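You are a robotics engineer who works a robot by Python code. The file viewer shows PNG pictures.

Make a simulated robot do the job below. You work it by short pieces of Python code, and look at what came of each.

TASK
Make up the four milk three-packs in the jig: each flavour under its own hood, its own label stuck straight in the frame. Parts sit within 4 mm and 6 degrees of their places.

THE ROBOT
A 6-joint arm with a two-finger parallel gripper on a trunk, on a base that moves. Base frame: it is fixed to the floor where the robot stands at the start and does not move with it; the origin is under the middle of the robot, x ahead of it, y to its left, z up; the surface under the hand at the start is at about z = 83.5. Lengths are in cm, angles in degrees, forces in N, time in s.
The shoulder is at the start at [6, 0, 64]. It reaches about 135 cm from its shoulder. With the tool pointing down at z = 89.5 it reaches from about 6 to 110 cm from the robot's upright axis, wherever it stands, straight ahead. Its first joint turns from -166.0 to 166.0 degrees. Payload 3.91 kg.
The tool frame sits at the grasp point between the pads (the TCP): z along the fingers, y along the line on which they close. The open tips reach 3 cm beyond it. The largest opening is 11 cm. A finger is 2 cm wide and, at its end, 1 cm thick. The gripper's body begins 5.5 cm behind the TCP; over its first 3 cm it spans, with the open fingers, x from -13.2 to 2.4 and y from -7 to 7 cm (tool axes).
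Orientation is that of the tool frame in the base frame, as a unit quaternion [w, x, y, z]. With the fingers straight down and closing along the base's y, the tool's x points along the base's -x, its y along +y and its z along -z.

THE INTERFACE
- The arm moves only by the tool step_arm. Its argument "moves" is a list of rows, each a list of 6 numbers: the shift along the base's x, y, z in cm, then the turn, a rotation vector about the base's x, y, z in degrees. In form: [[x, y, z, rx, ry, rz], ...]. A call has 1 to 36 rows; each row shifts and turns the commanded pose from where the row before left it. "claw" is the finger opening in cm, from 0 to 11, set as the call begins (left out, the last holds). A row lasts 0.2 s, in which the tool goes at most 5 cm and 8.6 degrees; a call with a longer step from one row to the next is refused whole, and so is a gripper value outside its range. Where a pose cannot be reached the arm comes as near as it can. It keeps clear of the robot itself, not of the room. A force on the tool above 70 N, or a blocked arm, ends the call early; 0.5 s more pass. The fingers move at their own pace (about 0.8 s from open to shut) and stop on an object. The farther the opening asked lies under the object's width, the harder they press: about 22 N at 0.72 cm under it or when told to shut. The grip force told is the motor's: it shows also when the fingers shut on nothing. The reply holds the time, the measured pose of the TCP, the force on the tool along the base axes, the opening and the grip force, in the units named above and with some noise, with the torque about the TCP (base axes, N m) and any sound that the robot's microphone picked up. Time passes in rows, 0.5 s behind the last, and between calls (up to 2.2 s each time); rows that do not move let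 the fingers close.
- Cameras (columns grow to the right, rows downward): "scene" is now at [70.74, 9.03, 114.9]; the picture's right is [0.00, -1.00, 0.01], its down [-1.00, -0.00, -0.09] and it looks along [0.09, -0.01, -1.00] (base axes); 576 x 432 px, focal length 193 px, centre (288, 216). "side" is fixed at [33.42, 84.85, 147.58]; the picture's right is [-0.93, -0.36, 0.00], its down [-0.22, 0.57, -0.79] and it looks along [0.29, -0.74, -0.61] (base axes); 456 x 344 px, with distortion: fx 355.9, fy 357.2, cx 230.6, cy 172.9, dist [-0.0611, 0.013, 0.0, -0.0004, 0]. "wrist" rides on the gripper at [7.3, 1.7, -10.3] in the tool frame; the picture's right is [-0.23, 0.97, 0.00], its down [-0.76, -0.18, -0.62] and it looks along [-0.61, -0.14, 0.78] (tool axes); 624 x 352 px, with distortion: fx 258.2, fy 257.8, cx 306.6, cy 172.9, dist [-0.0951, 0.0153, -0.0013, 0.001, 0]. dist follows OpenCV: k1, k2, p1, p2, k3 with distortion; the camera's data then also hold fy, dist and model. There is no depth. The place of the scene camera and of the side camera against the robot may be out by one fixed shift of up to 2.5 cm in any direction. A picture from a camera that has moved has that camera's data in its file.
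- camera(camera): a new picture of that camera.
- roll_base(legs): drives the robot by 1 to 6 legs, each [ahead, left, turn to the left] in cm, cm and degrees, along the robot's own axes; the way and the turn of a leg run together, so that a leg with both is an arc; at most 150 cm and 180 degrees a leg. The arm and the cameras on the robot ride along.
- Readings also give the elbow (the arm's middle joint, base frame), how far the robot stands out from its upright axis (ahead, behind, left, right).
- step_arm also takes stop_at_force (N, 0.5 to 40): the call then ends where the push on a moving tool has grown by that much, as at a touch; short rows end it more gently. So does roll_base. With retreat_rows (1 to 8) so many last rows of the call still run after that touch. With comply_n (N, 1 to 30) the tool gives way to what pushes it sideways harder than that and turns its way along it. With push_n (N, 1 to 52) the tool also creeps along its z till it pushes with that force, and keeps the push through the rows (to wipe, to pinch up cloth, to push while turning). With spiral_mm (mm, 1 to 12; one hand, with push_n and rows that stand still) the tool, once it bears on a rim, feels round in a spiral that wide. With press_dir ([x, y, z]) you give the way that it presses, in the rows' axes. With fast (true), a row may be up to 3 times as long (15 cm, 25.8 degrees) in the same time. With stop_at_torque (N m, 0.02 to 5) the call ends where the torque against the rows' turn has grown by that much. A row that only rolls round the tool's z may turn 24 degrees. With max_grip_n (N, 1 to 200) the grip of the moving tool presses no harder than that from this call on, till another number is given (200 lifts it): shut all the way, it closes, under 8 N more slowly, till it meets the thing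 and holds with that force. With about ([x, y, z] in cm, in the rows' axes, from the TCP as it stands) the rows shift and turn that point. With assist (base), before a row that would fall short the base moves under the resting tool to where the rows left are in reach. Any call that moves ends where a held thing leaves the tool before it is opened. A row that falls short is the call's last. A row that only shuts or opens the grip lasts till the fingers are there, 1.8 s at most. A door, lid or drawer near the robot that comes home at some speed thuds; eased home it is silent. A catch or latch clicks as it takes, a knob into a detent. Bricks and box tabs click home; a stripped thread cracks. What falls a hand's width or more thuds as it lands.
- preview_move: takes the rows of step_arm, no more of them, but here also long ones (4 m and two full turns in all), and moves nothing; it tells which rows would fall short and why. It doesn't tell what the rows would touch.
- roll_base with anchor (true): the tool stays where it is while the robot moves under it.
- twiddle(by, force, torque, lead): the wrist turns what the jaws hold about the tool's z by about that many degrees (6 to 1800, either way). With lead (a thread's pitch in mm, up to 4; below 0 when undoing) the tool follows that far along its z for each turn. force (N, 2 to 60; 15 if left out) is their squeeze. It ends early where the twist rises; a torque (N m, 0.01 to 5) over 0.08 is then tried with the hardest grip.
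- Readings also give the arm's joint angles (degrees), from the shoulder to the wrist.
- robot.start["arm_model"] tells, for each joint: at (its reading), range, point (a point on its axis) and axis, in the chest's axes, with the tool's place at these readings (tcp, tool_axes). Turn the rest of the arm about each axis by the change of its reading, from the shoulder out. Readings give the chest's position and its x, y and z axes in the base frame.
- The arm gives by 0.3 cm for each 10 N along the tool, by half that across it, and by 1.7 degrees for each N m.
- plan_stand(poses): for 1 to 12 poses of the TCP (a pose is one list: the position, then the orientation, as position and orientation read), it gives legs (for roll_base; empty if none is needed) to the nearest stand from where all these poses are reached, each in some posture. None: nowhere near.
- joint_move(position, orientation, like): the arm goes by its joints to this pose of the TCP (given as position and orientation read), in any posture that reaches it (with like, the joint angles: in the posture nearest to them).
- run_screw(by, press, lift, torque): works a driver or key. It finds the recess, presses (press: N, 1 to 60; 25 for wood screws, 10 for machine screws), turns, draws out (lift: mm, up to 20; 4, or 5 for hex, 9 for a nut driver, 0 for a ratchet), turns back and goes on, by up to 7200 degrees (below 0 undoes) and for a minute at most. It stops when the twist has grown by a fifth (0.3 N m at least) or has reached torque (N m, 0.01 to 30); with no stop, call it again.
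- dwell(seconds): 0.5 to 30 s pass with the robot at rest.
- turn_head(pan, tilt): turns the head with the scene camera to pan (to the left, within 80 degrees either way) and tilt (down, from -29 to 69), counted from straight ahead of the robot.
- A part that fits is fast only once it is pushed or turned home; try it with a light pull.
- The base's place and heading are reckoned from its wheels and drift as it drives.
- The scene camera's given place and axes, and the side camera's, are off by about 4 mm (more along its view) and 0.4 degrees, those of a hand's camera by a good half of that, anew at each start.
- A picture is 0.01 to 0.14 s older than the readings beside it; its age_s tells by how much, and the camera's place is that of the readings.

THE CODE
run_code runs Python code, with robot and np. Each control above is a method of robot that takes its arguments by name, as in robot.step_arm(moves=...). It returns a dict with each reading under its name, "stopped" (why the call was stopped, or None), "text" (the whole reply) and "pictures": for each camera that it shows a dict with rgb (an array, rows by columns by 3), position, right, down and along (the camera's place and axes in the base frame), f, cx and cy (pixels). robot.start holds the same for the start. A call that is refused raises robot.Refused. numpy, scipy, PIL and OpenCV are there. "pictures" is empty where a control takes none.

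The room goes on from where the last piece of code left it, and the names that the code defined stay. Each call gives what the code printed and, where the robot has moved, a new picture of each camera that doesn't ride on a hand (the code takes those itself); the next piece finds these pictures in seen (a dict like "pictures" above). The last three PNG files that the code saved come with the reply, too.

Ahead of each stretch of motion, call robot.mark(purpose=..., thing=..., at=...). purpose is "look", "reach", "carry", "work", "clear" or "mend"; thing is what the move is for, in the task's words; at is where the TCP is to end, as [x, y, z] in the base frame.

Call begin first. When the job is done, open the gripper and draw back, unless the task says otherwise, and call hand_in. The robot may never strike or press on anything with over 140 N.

Request:
begin()

```text
The code runs in /workdir/runs/start0.
time: 0.0
position: [58.64, 9.13, 113.2]
orientation: [-0.001, 0.0, 1.0, 0.0]
ft_force: [0.7, 1.4, -1.3]
ft_torque: [-0.01, 0.03, 0.0]
finger_gap: 10.99
finger_force: 0.1
joint angles: [-9.9, -5.2, 0.0, 89.0, 0.0, 96.1, 9.9]
elbow: [5.18, 0.14, 123.58]
robot x, y, heading: [-0.19, -0.11, -0.1]
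stands out: [72.1, 30.5, 30.5, 30.5]
chest position: [6.14, -0.03, 63.9]
chest axes: [[1.0, 0.0, -0.0025], [0.0, 1.0, -0.0003], [0.0025, 0.0003, 1.0]]
head pan, tilt: [-0.6, -5.3]
at 0 s; pictures: scene, side
```

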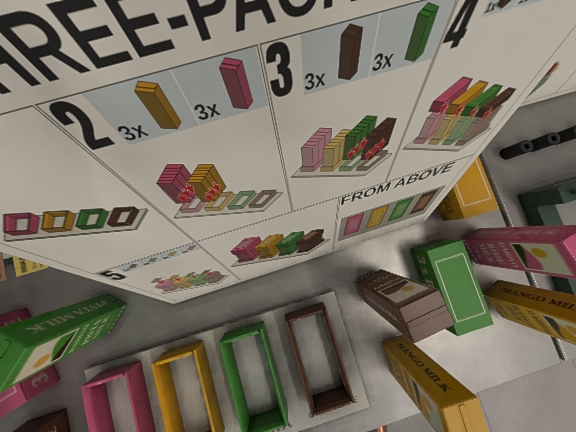

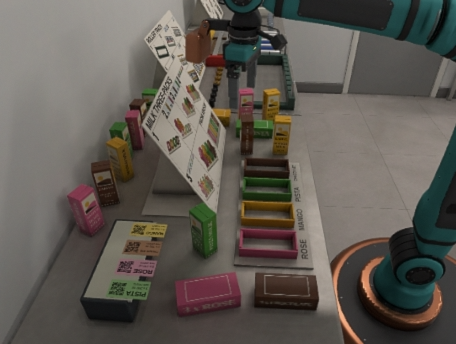

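```python
import numpy as np, cv2, json
from PIL import Image
print(robot.start.keys())
for k,v in robot.start.items():
    if k not in('pictures','text'): print(k,v)
P={}
for c in ['scene','side','wrist']:
    r=robot.camera(camera=c)
    p=r['pictures'][c]; P[c]=p
    print(c,{k:v for k,v in p.items() if k!='rgb'})
    Image.fromarray(p['rgb']).resize((p['rgb'].shape[1]*3,p['rgb'].shape[0]*3),Image.LANCZOS).save(f'{c}0.png')
```

```text
dict_keys(['stopped', 'text', 'time', 'position', 'orientation', 'ft_force', 'ft_torque', 'finger_gap', 'finger_force', 'joint angles', 'elbow', 'robot x, y, heading', 'stands out', 'chest position', 'chest axes', 'head pan, tilt', 'pictures', 'arm_model'])
stopped None
time 0.0
position [58.64, 9.13, 113.2]
orientation [-0.001, 0.0, 1.0, 0.0]
ft_force [0.7, 1.4, -1.3]
ft_torque [-0.01, 0.03, 0.0]
finger_gap 10.99
finger_force 0.1
joint angles [-9.9, -5.2, 0.0, 89.0, 0.0, 96.1, 9.9]
elbow [5.18, 0.14, 123.58]
robot x, y, heading [-0.19, -0.11, -0.1]
stands out [72.1, 30.5, 30.5, 30.5]
chest position [6.14, -0.03, 63.9]
chest axes [[1.0, 0.0, -0.0025], [0.0, 1.0, -0.0003], [0.0025, 0.0003, 1.0]]
head pan, tilt [-0.6, -5.3]
arm_model {'at': [-9.89, -5.19, 0.0, 89.0, -0.02, 96.11, 9.89], 'range': [[-164.0, 164.0], [-84.0, 118.0], [0.0, 0.0], [2.0, 147.0], [-164.0, 164.0], [-115.0, 115.0], [-172.0, 172.0]], 'point': [[-0.12, -0.01, -14.93], [-0.16, -0.02, 0.07], [-1.79, -0.3, 17.77], [-1.06, -0.16, 59.52], [15.58, 2.74, 66.05], [52.02, 9.1, 70.16], [52.05, 9.1, 63.16]], 'axis': [[0.0025, 0.0003, -1.0], [-0.1718, 0.9851, -0.0002], [0.0, 0.0, 0.0], [-0.1718, 0.9851, -0.0002], [0.9791, 0.1708, 0.1104], [-0.1718, 0.9851, -0.0005], [0.0041, 0.0002, -1.0]], 'slides': [False, False, False, False, False, False, False], 'tcp': [52.1, 9.1, 49.66], 'tool_axes':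 [[-1.0, -0.0001, -0.0041], [-0.0001, 1.0, 0.0002], [0.0041, 0.0002, -1.0]]}
scene {'position': array([ 70.74,   9.03, 114.9 ]), 'right': array([ 1.000e-04, -9.999e-01,  1.140e-02]), 'down': array([-0.9958, -0.0011, -0.0918]), 'along': array([ 0.0918, -0.0113, -0.9957]), 'f': 193.0, 'cx': 288.0, 'cy': 216.0, 'age_s': 0.042}
side {'position': array([ 33.42,  84.85, 147.58]), 'right': array([-0.9327, -0.3608,  0.    ]), 'down': array([-0.2203,  0.5696, -0.7918]), 'along': array([ 0.2857, -0.7385, -0.6107]), 'f': 355.9, 'cx': 230.6, 'cy': 172.9, 'fy': 357.2, 'dist': array([-0.0611,  0.013 ,  0.    , -0.0004,  0.    ]), 'model': 'radial', 'age_s': 0.015}
wrist {'position': array([ 51.27,  10.95, 123.38]), 'right': array([2.267e-01, 9.740e-01, 9.000e-04]), 'down': array([ 0.7616, -0.1779,  0.6231]), 'along': array([ 0.607 , -0.1406, -0.7821]), 'f': 258.2, 'cx': 306.6, 'cy': 172.9, 'fy': 257.8, 'dist': array([-0.0951,  0.0153, -0.0013,  0.001 ,  0.    ]), 'model': 'radial', 'age_s': 0.017}
at 0 s; pictures: scene0.png, side0.png, wrist0.png
```

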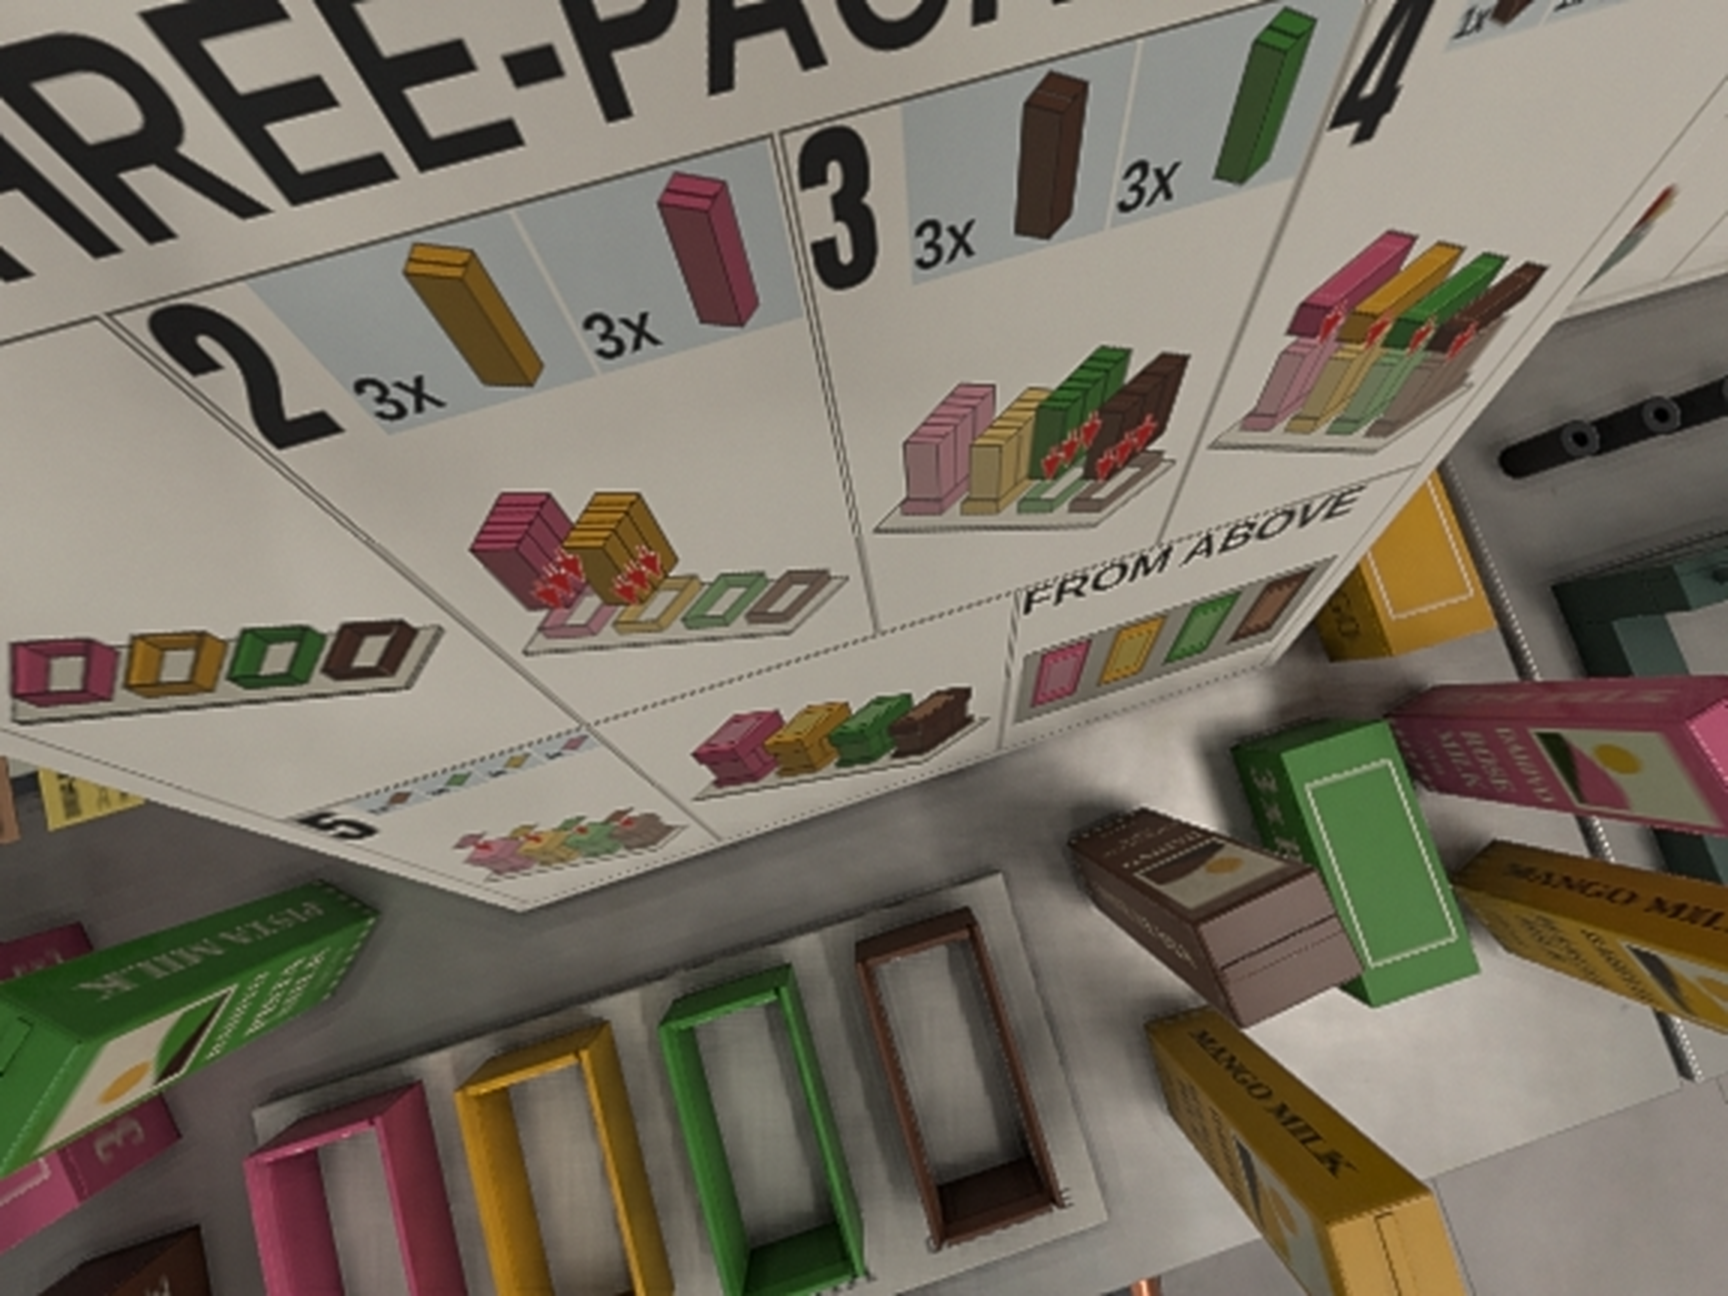

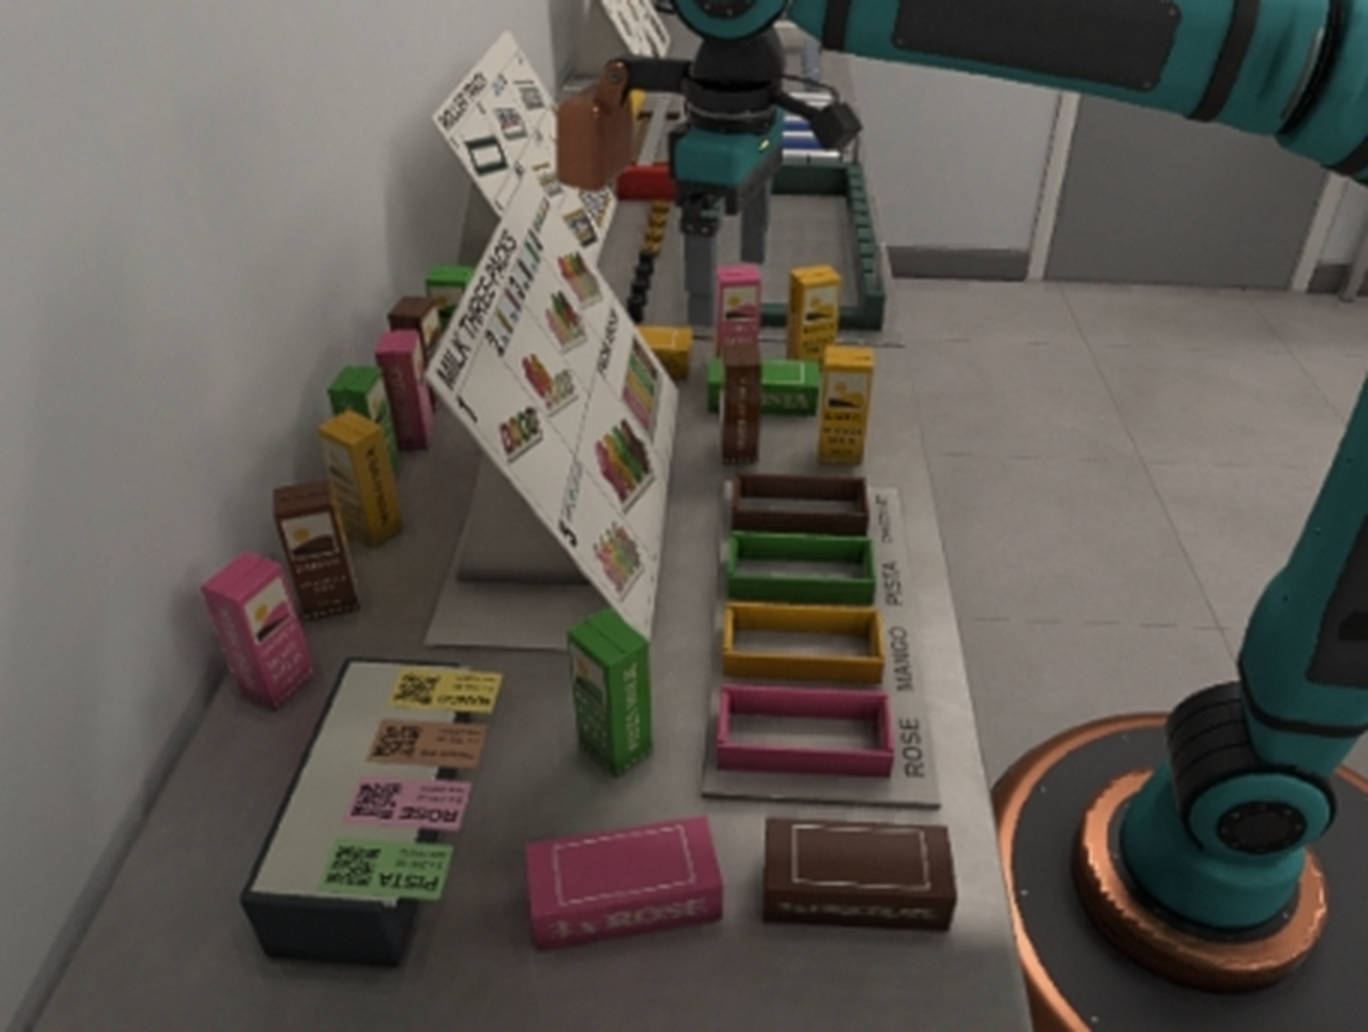

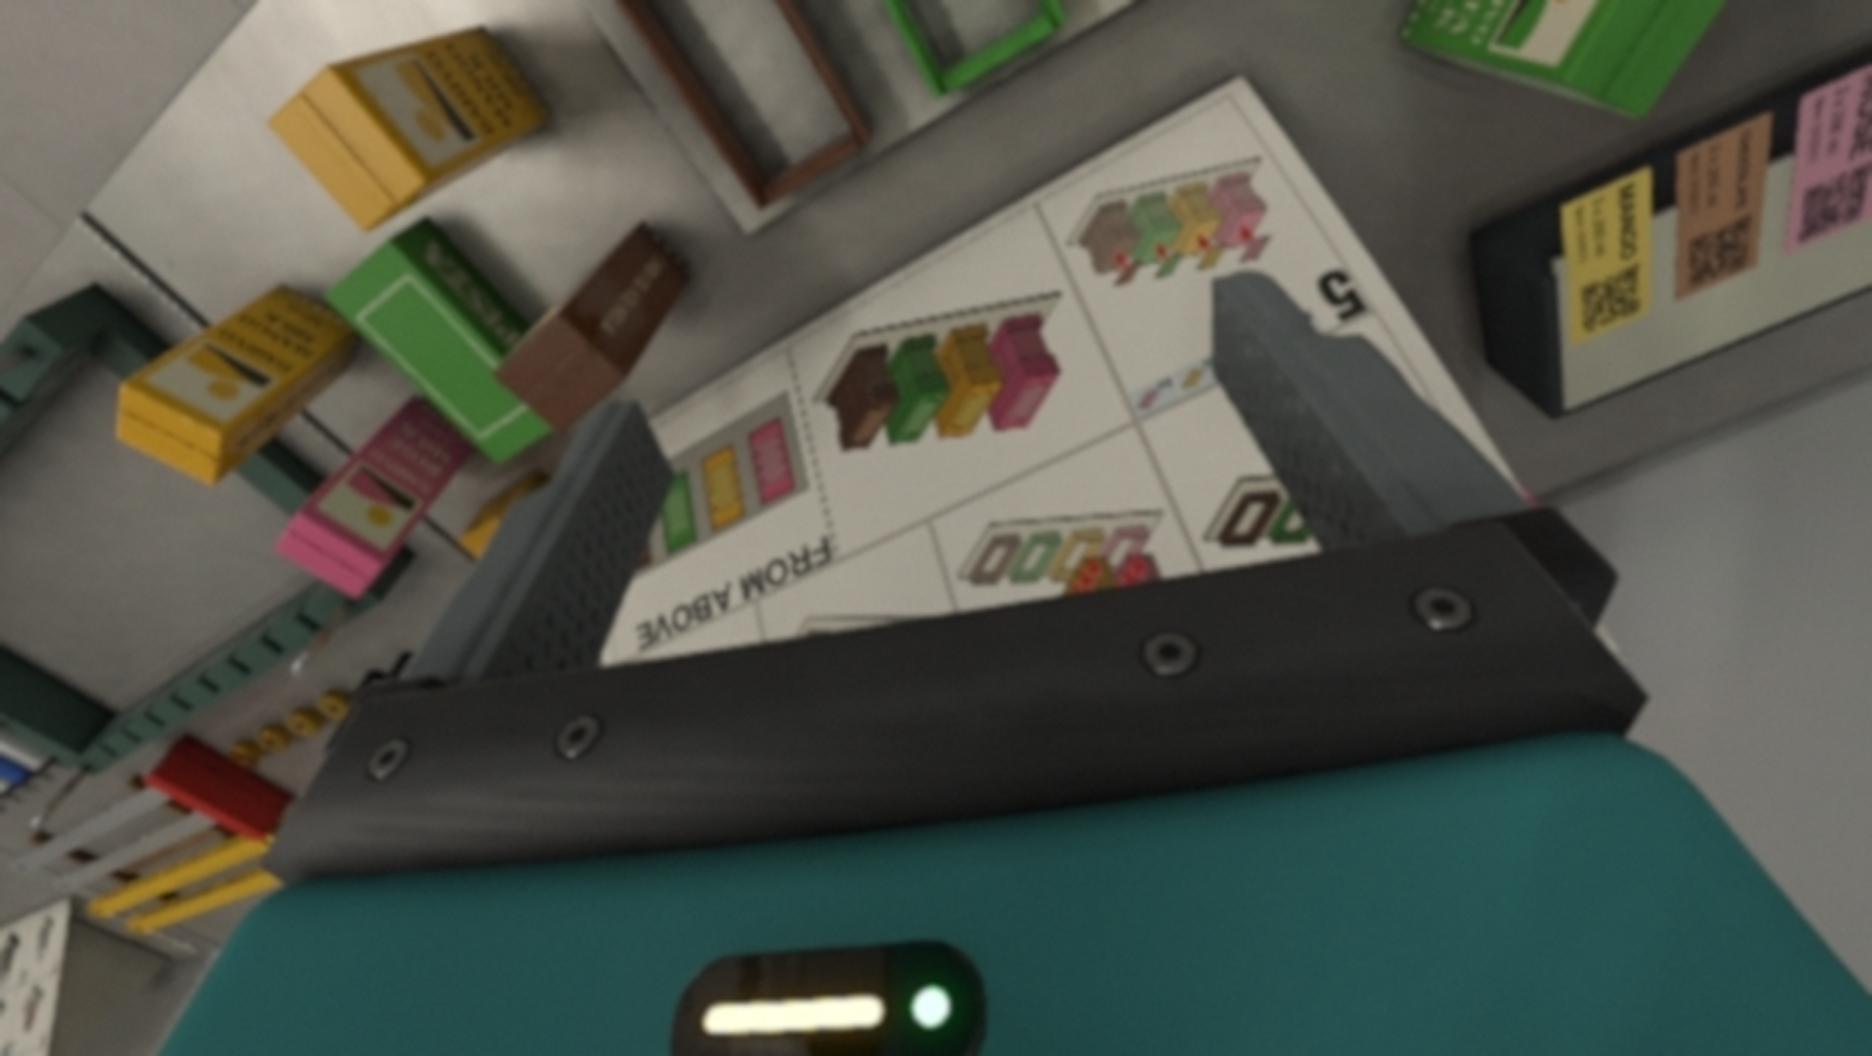

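```python
from scipy.spatial.transform import Rotation as Rot
from scipy.optimize import least_squares
import pickle, os
def grab(c,n=6):
    ims=[];ps=[]
    for i in range(n):
        r=robot.camera(camera=c); p=r['pictures'][c]; ims.append(p['rgb'].astype(np.float32)); ps.append(p)
    q=dict(ps[-1]); q['rgb']=np.clip(np.mean(ims,0),0,255)
    for k in ['position','right','down','along']: q[k]=np.mean([p[k] for p in ps],0)
    q['name']=c
    q['rd']={k:v for k,v in r.items() if k not in('pictures',)}
    return q
def camR(p):
    M=np.array([p['right'],p['down'],p['along']],float)
    u,s,vt=np.linalg.svd(M); return u@vt
def KD(p):
    K=np.array([[p['f'],0,p['cx']],[0,p.get('fy',p['f']),p['cy']],[0,0,1.]])
    return K,np.array(p.get('dist',np.zeros(5)),float)
def proj(p,X):
    X=np.atleast_2d(np.array(X,float)); K,D=KD(p)
    Y=(X-p['position'])@camR(p).T
    x=Y[:,0]/Y[:,2];y=Y[:,1]/Y[:,2];r2=x*x+y*y
    f=1+D[0]*r2+D[1]*r2*r2+D[4]*r2**3
    xd=x*f+2*D[2]*x*y+D[3]*(r2+2*x*x); yd=y*f+D[2]*(r2+2*y*y)+2*D[3]*x*y
    return np.c_[K[0,0]*xd+K[0,2],K[1,1]*yd+K[1,2]]
def ray(p,uv):
    K,D=KD(p); uv=np.atleast_2d(np.array(uv,float))
    n=cv2.undistortPointsIter(uv.reshape(-1,1,2),K,D,None,None,(3,50,1e-9)).reshape(-1,2)
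    d=np.c_[n,np.ones(len(n))]@camR(p); return d/np.linalg.norm(d,axis=1,keepdims=True)
def onz(p,uv,z):
    d=ray(p,uv); t=(z-p['position'][2])/d[:,2]; return p['position']+d*t[:,None]
def tri(obs):
    A=np.zeros((3,3));b=np.zeros(3)
    for p,uv in obs:
        d=ray(p,uv)[0];M=np.eye(3)-np.outer(d,d);A+=M;b+=M@p['position']
    X=np.linalg.solve(A,b)
    return X,[np.round(proj(p,X)[0]-uv,1) for p,uv in obs]
def crop(p,x0,y0,x1,y1,s,fn,gain=1.0,grid=10,lines=None,gamma=1.0):
    im=p['rgb'].astype(np.float32)
    W=int((x1-x0)*s);H=int((y1-y0)*s)
    M=np.array([[1/s,0,x0],[0,1/s,y0]],float)
    o=cv2.warpAffine(im,M,(W,H),flags=cv2.INTER_CUBIC|cv2.WARP_INVERSE_MAP)
    o=np.clip(255*(np.clip(o*gain,0,255)/255)**gamma,0,255).astype(np.uint8).copy()
    if grid:
        for x in range(int(np.ceil(x0/grid))*grid,int(x1),grid):
            X=int((x-x0)*s); cv2.line(o,(X,0),(X,8),(0,255,255),1); 
            if x%(2*grid)==0: cv2.putText(o,str(x),(X-12,20),0,0.4,(0,255,255),1)
        for y in range(int(np.ceil(y0/grid))*grid,int(y1),grid):
            Y=int((y-y0)*s); cv2.line(o,(0,Y),(8,Y),(0,255,255),1)
            if y%(2*grid)==0: cv2.putText(o,str(y),(10,Y+4),0,0.4,(0,255,255),1)
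    if lines is not None:
        for L in lines:
            a,b=L[0],L[1]; col=L[2] if len(L)>2 else (0,255,255)
            pts=np.linspace(a,b,12)
            if (((pts-p['position'])@camR(p)[2])<1).any(): continue
            uv=(proj(p,pts)-[x0,y0])*s
            if np.abs(uv).max()>20000: continue
            cv2.polylines(o,[np.round(uv*16).astype(np.int32)],False,col,1,cv2.LINE_AA,4)
    if fn: Image.fromarray(o).save(fn)
    return o
V={}
V['sc0']=grab('scene',10);V['si0']=grab('side',12);V['wr0']=grab('wrist',10)
print(V['sc0']['rd'])
crop(V['si0'],50,70,230,250,8,'a.png',1.3)
crop(V['si0'],190,70,330,220,9,'b.png',1.2)
crop(V['si0'],70,190,330,330,6,'c.png',1.3)
```

```text
{'stopped': None, 'text': 'taken', 'taken': ''}
at 0 s; pictures: a.png, b.png, c.png
```

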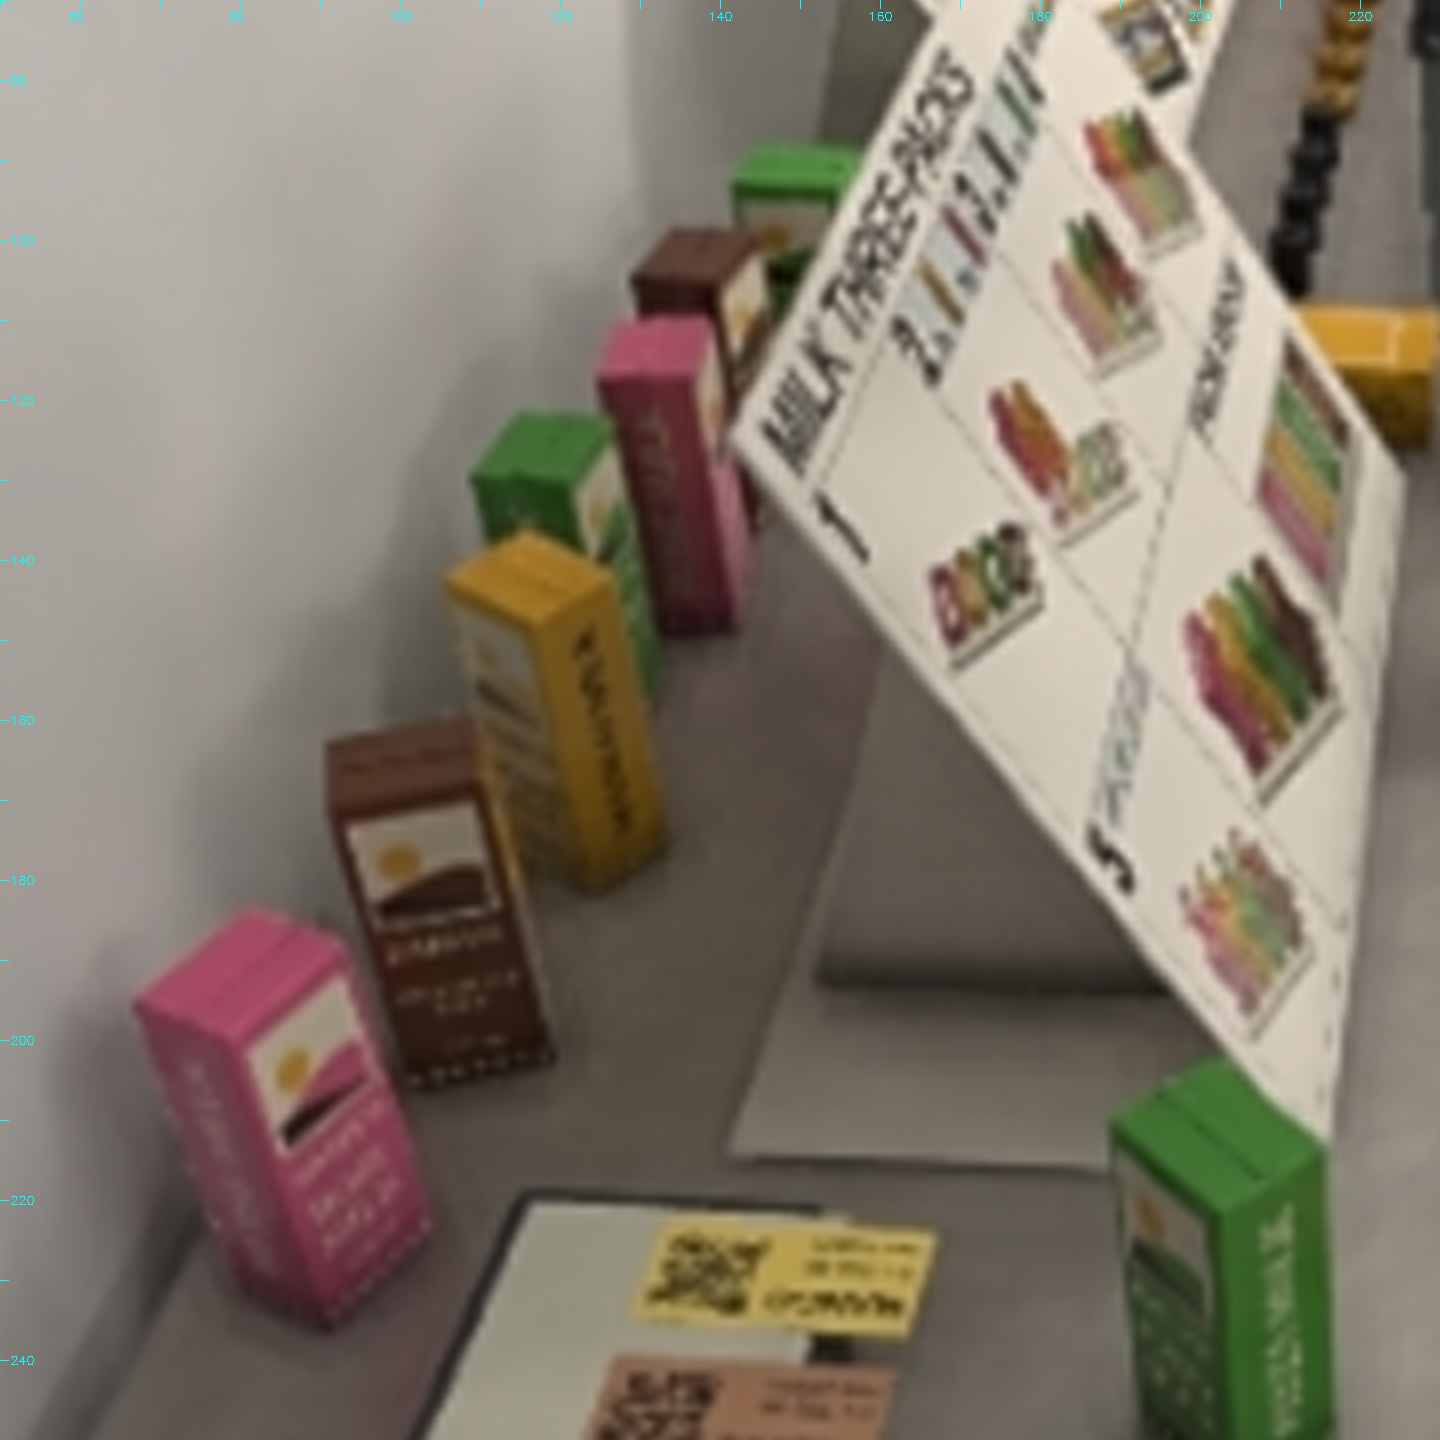

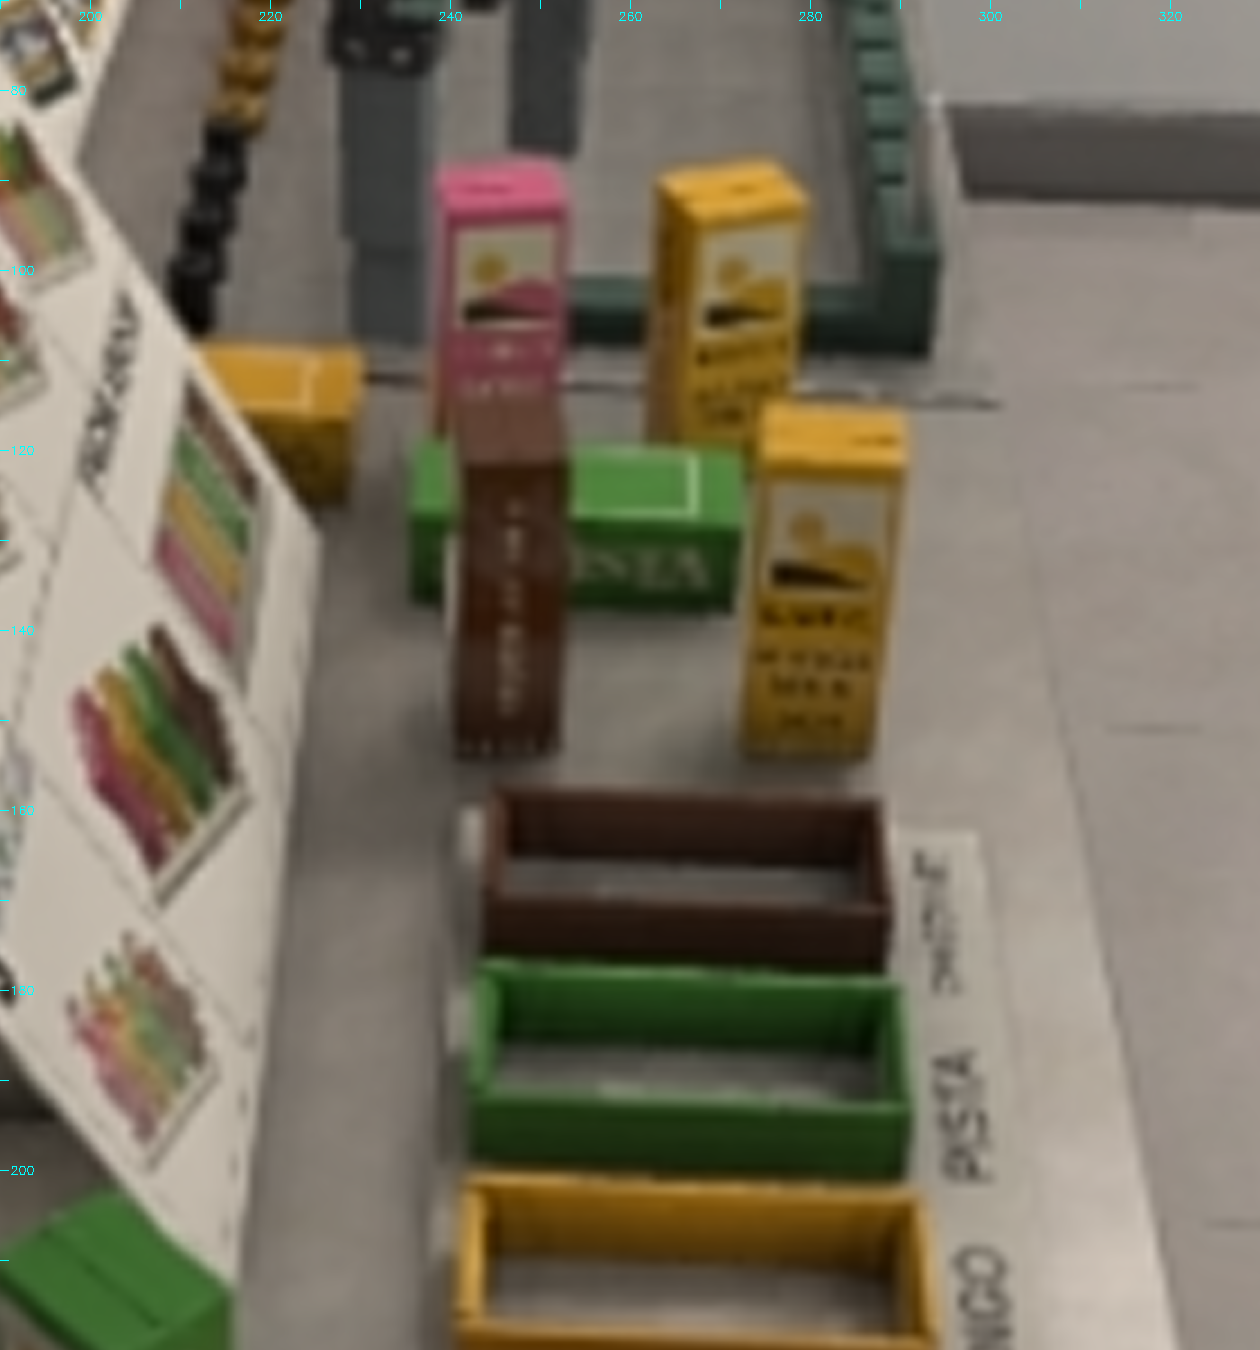

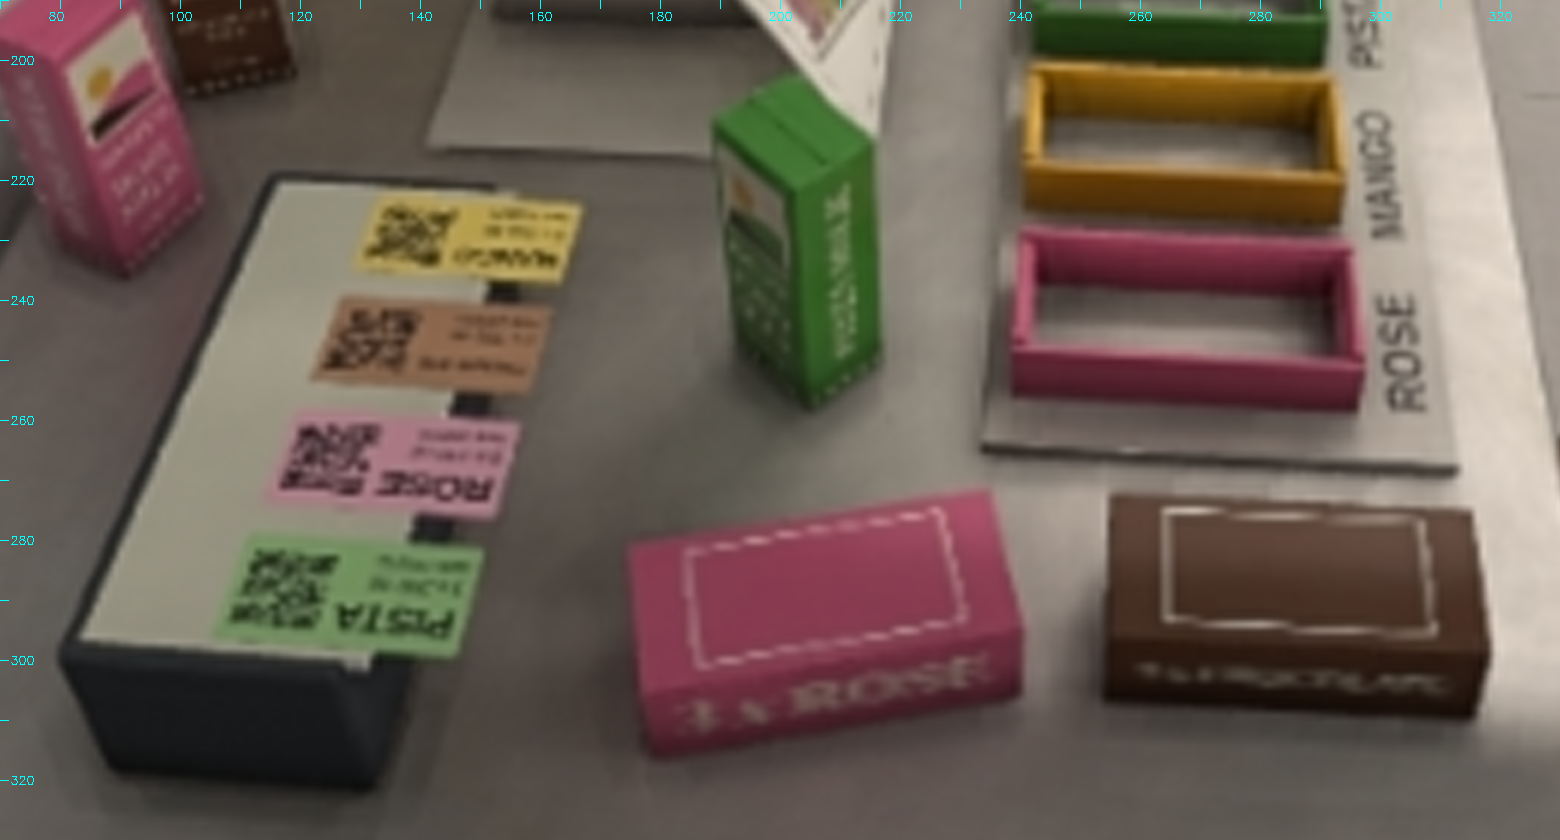

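```python
crop(V['sc0'],0,250,300,432,6,'a.png',1.4)
crop(V['sc0'],276,140,576,432,5,'b.png',1.4)
crop(V['wr0'],20,0,320,210,6,'c.png',1.4)
```

```text
at 0 s; pictures: a.png, b.png, c.png
```

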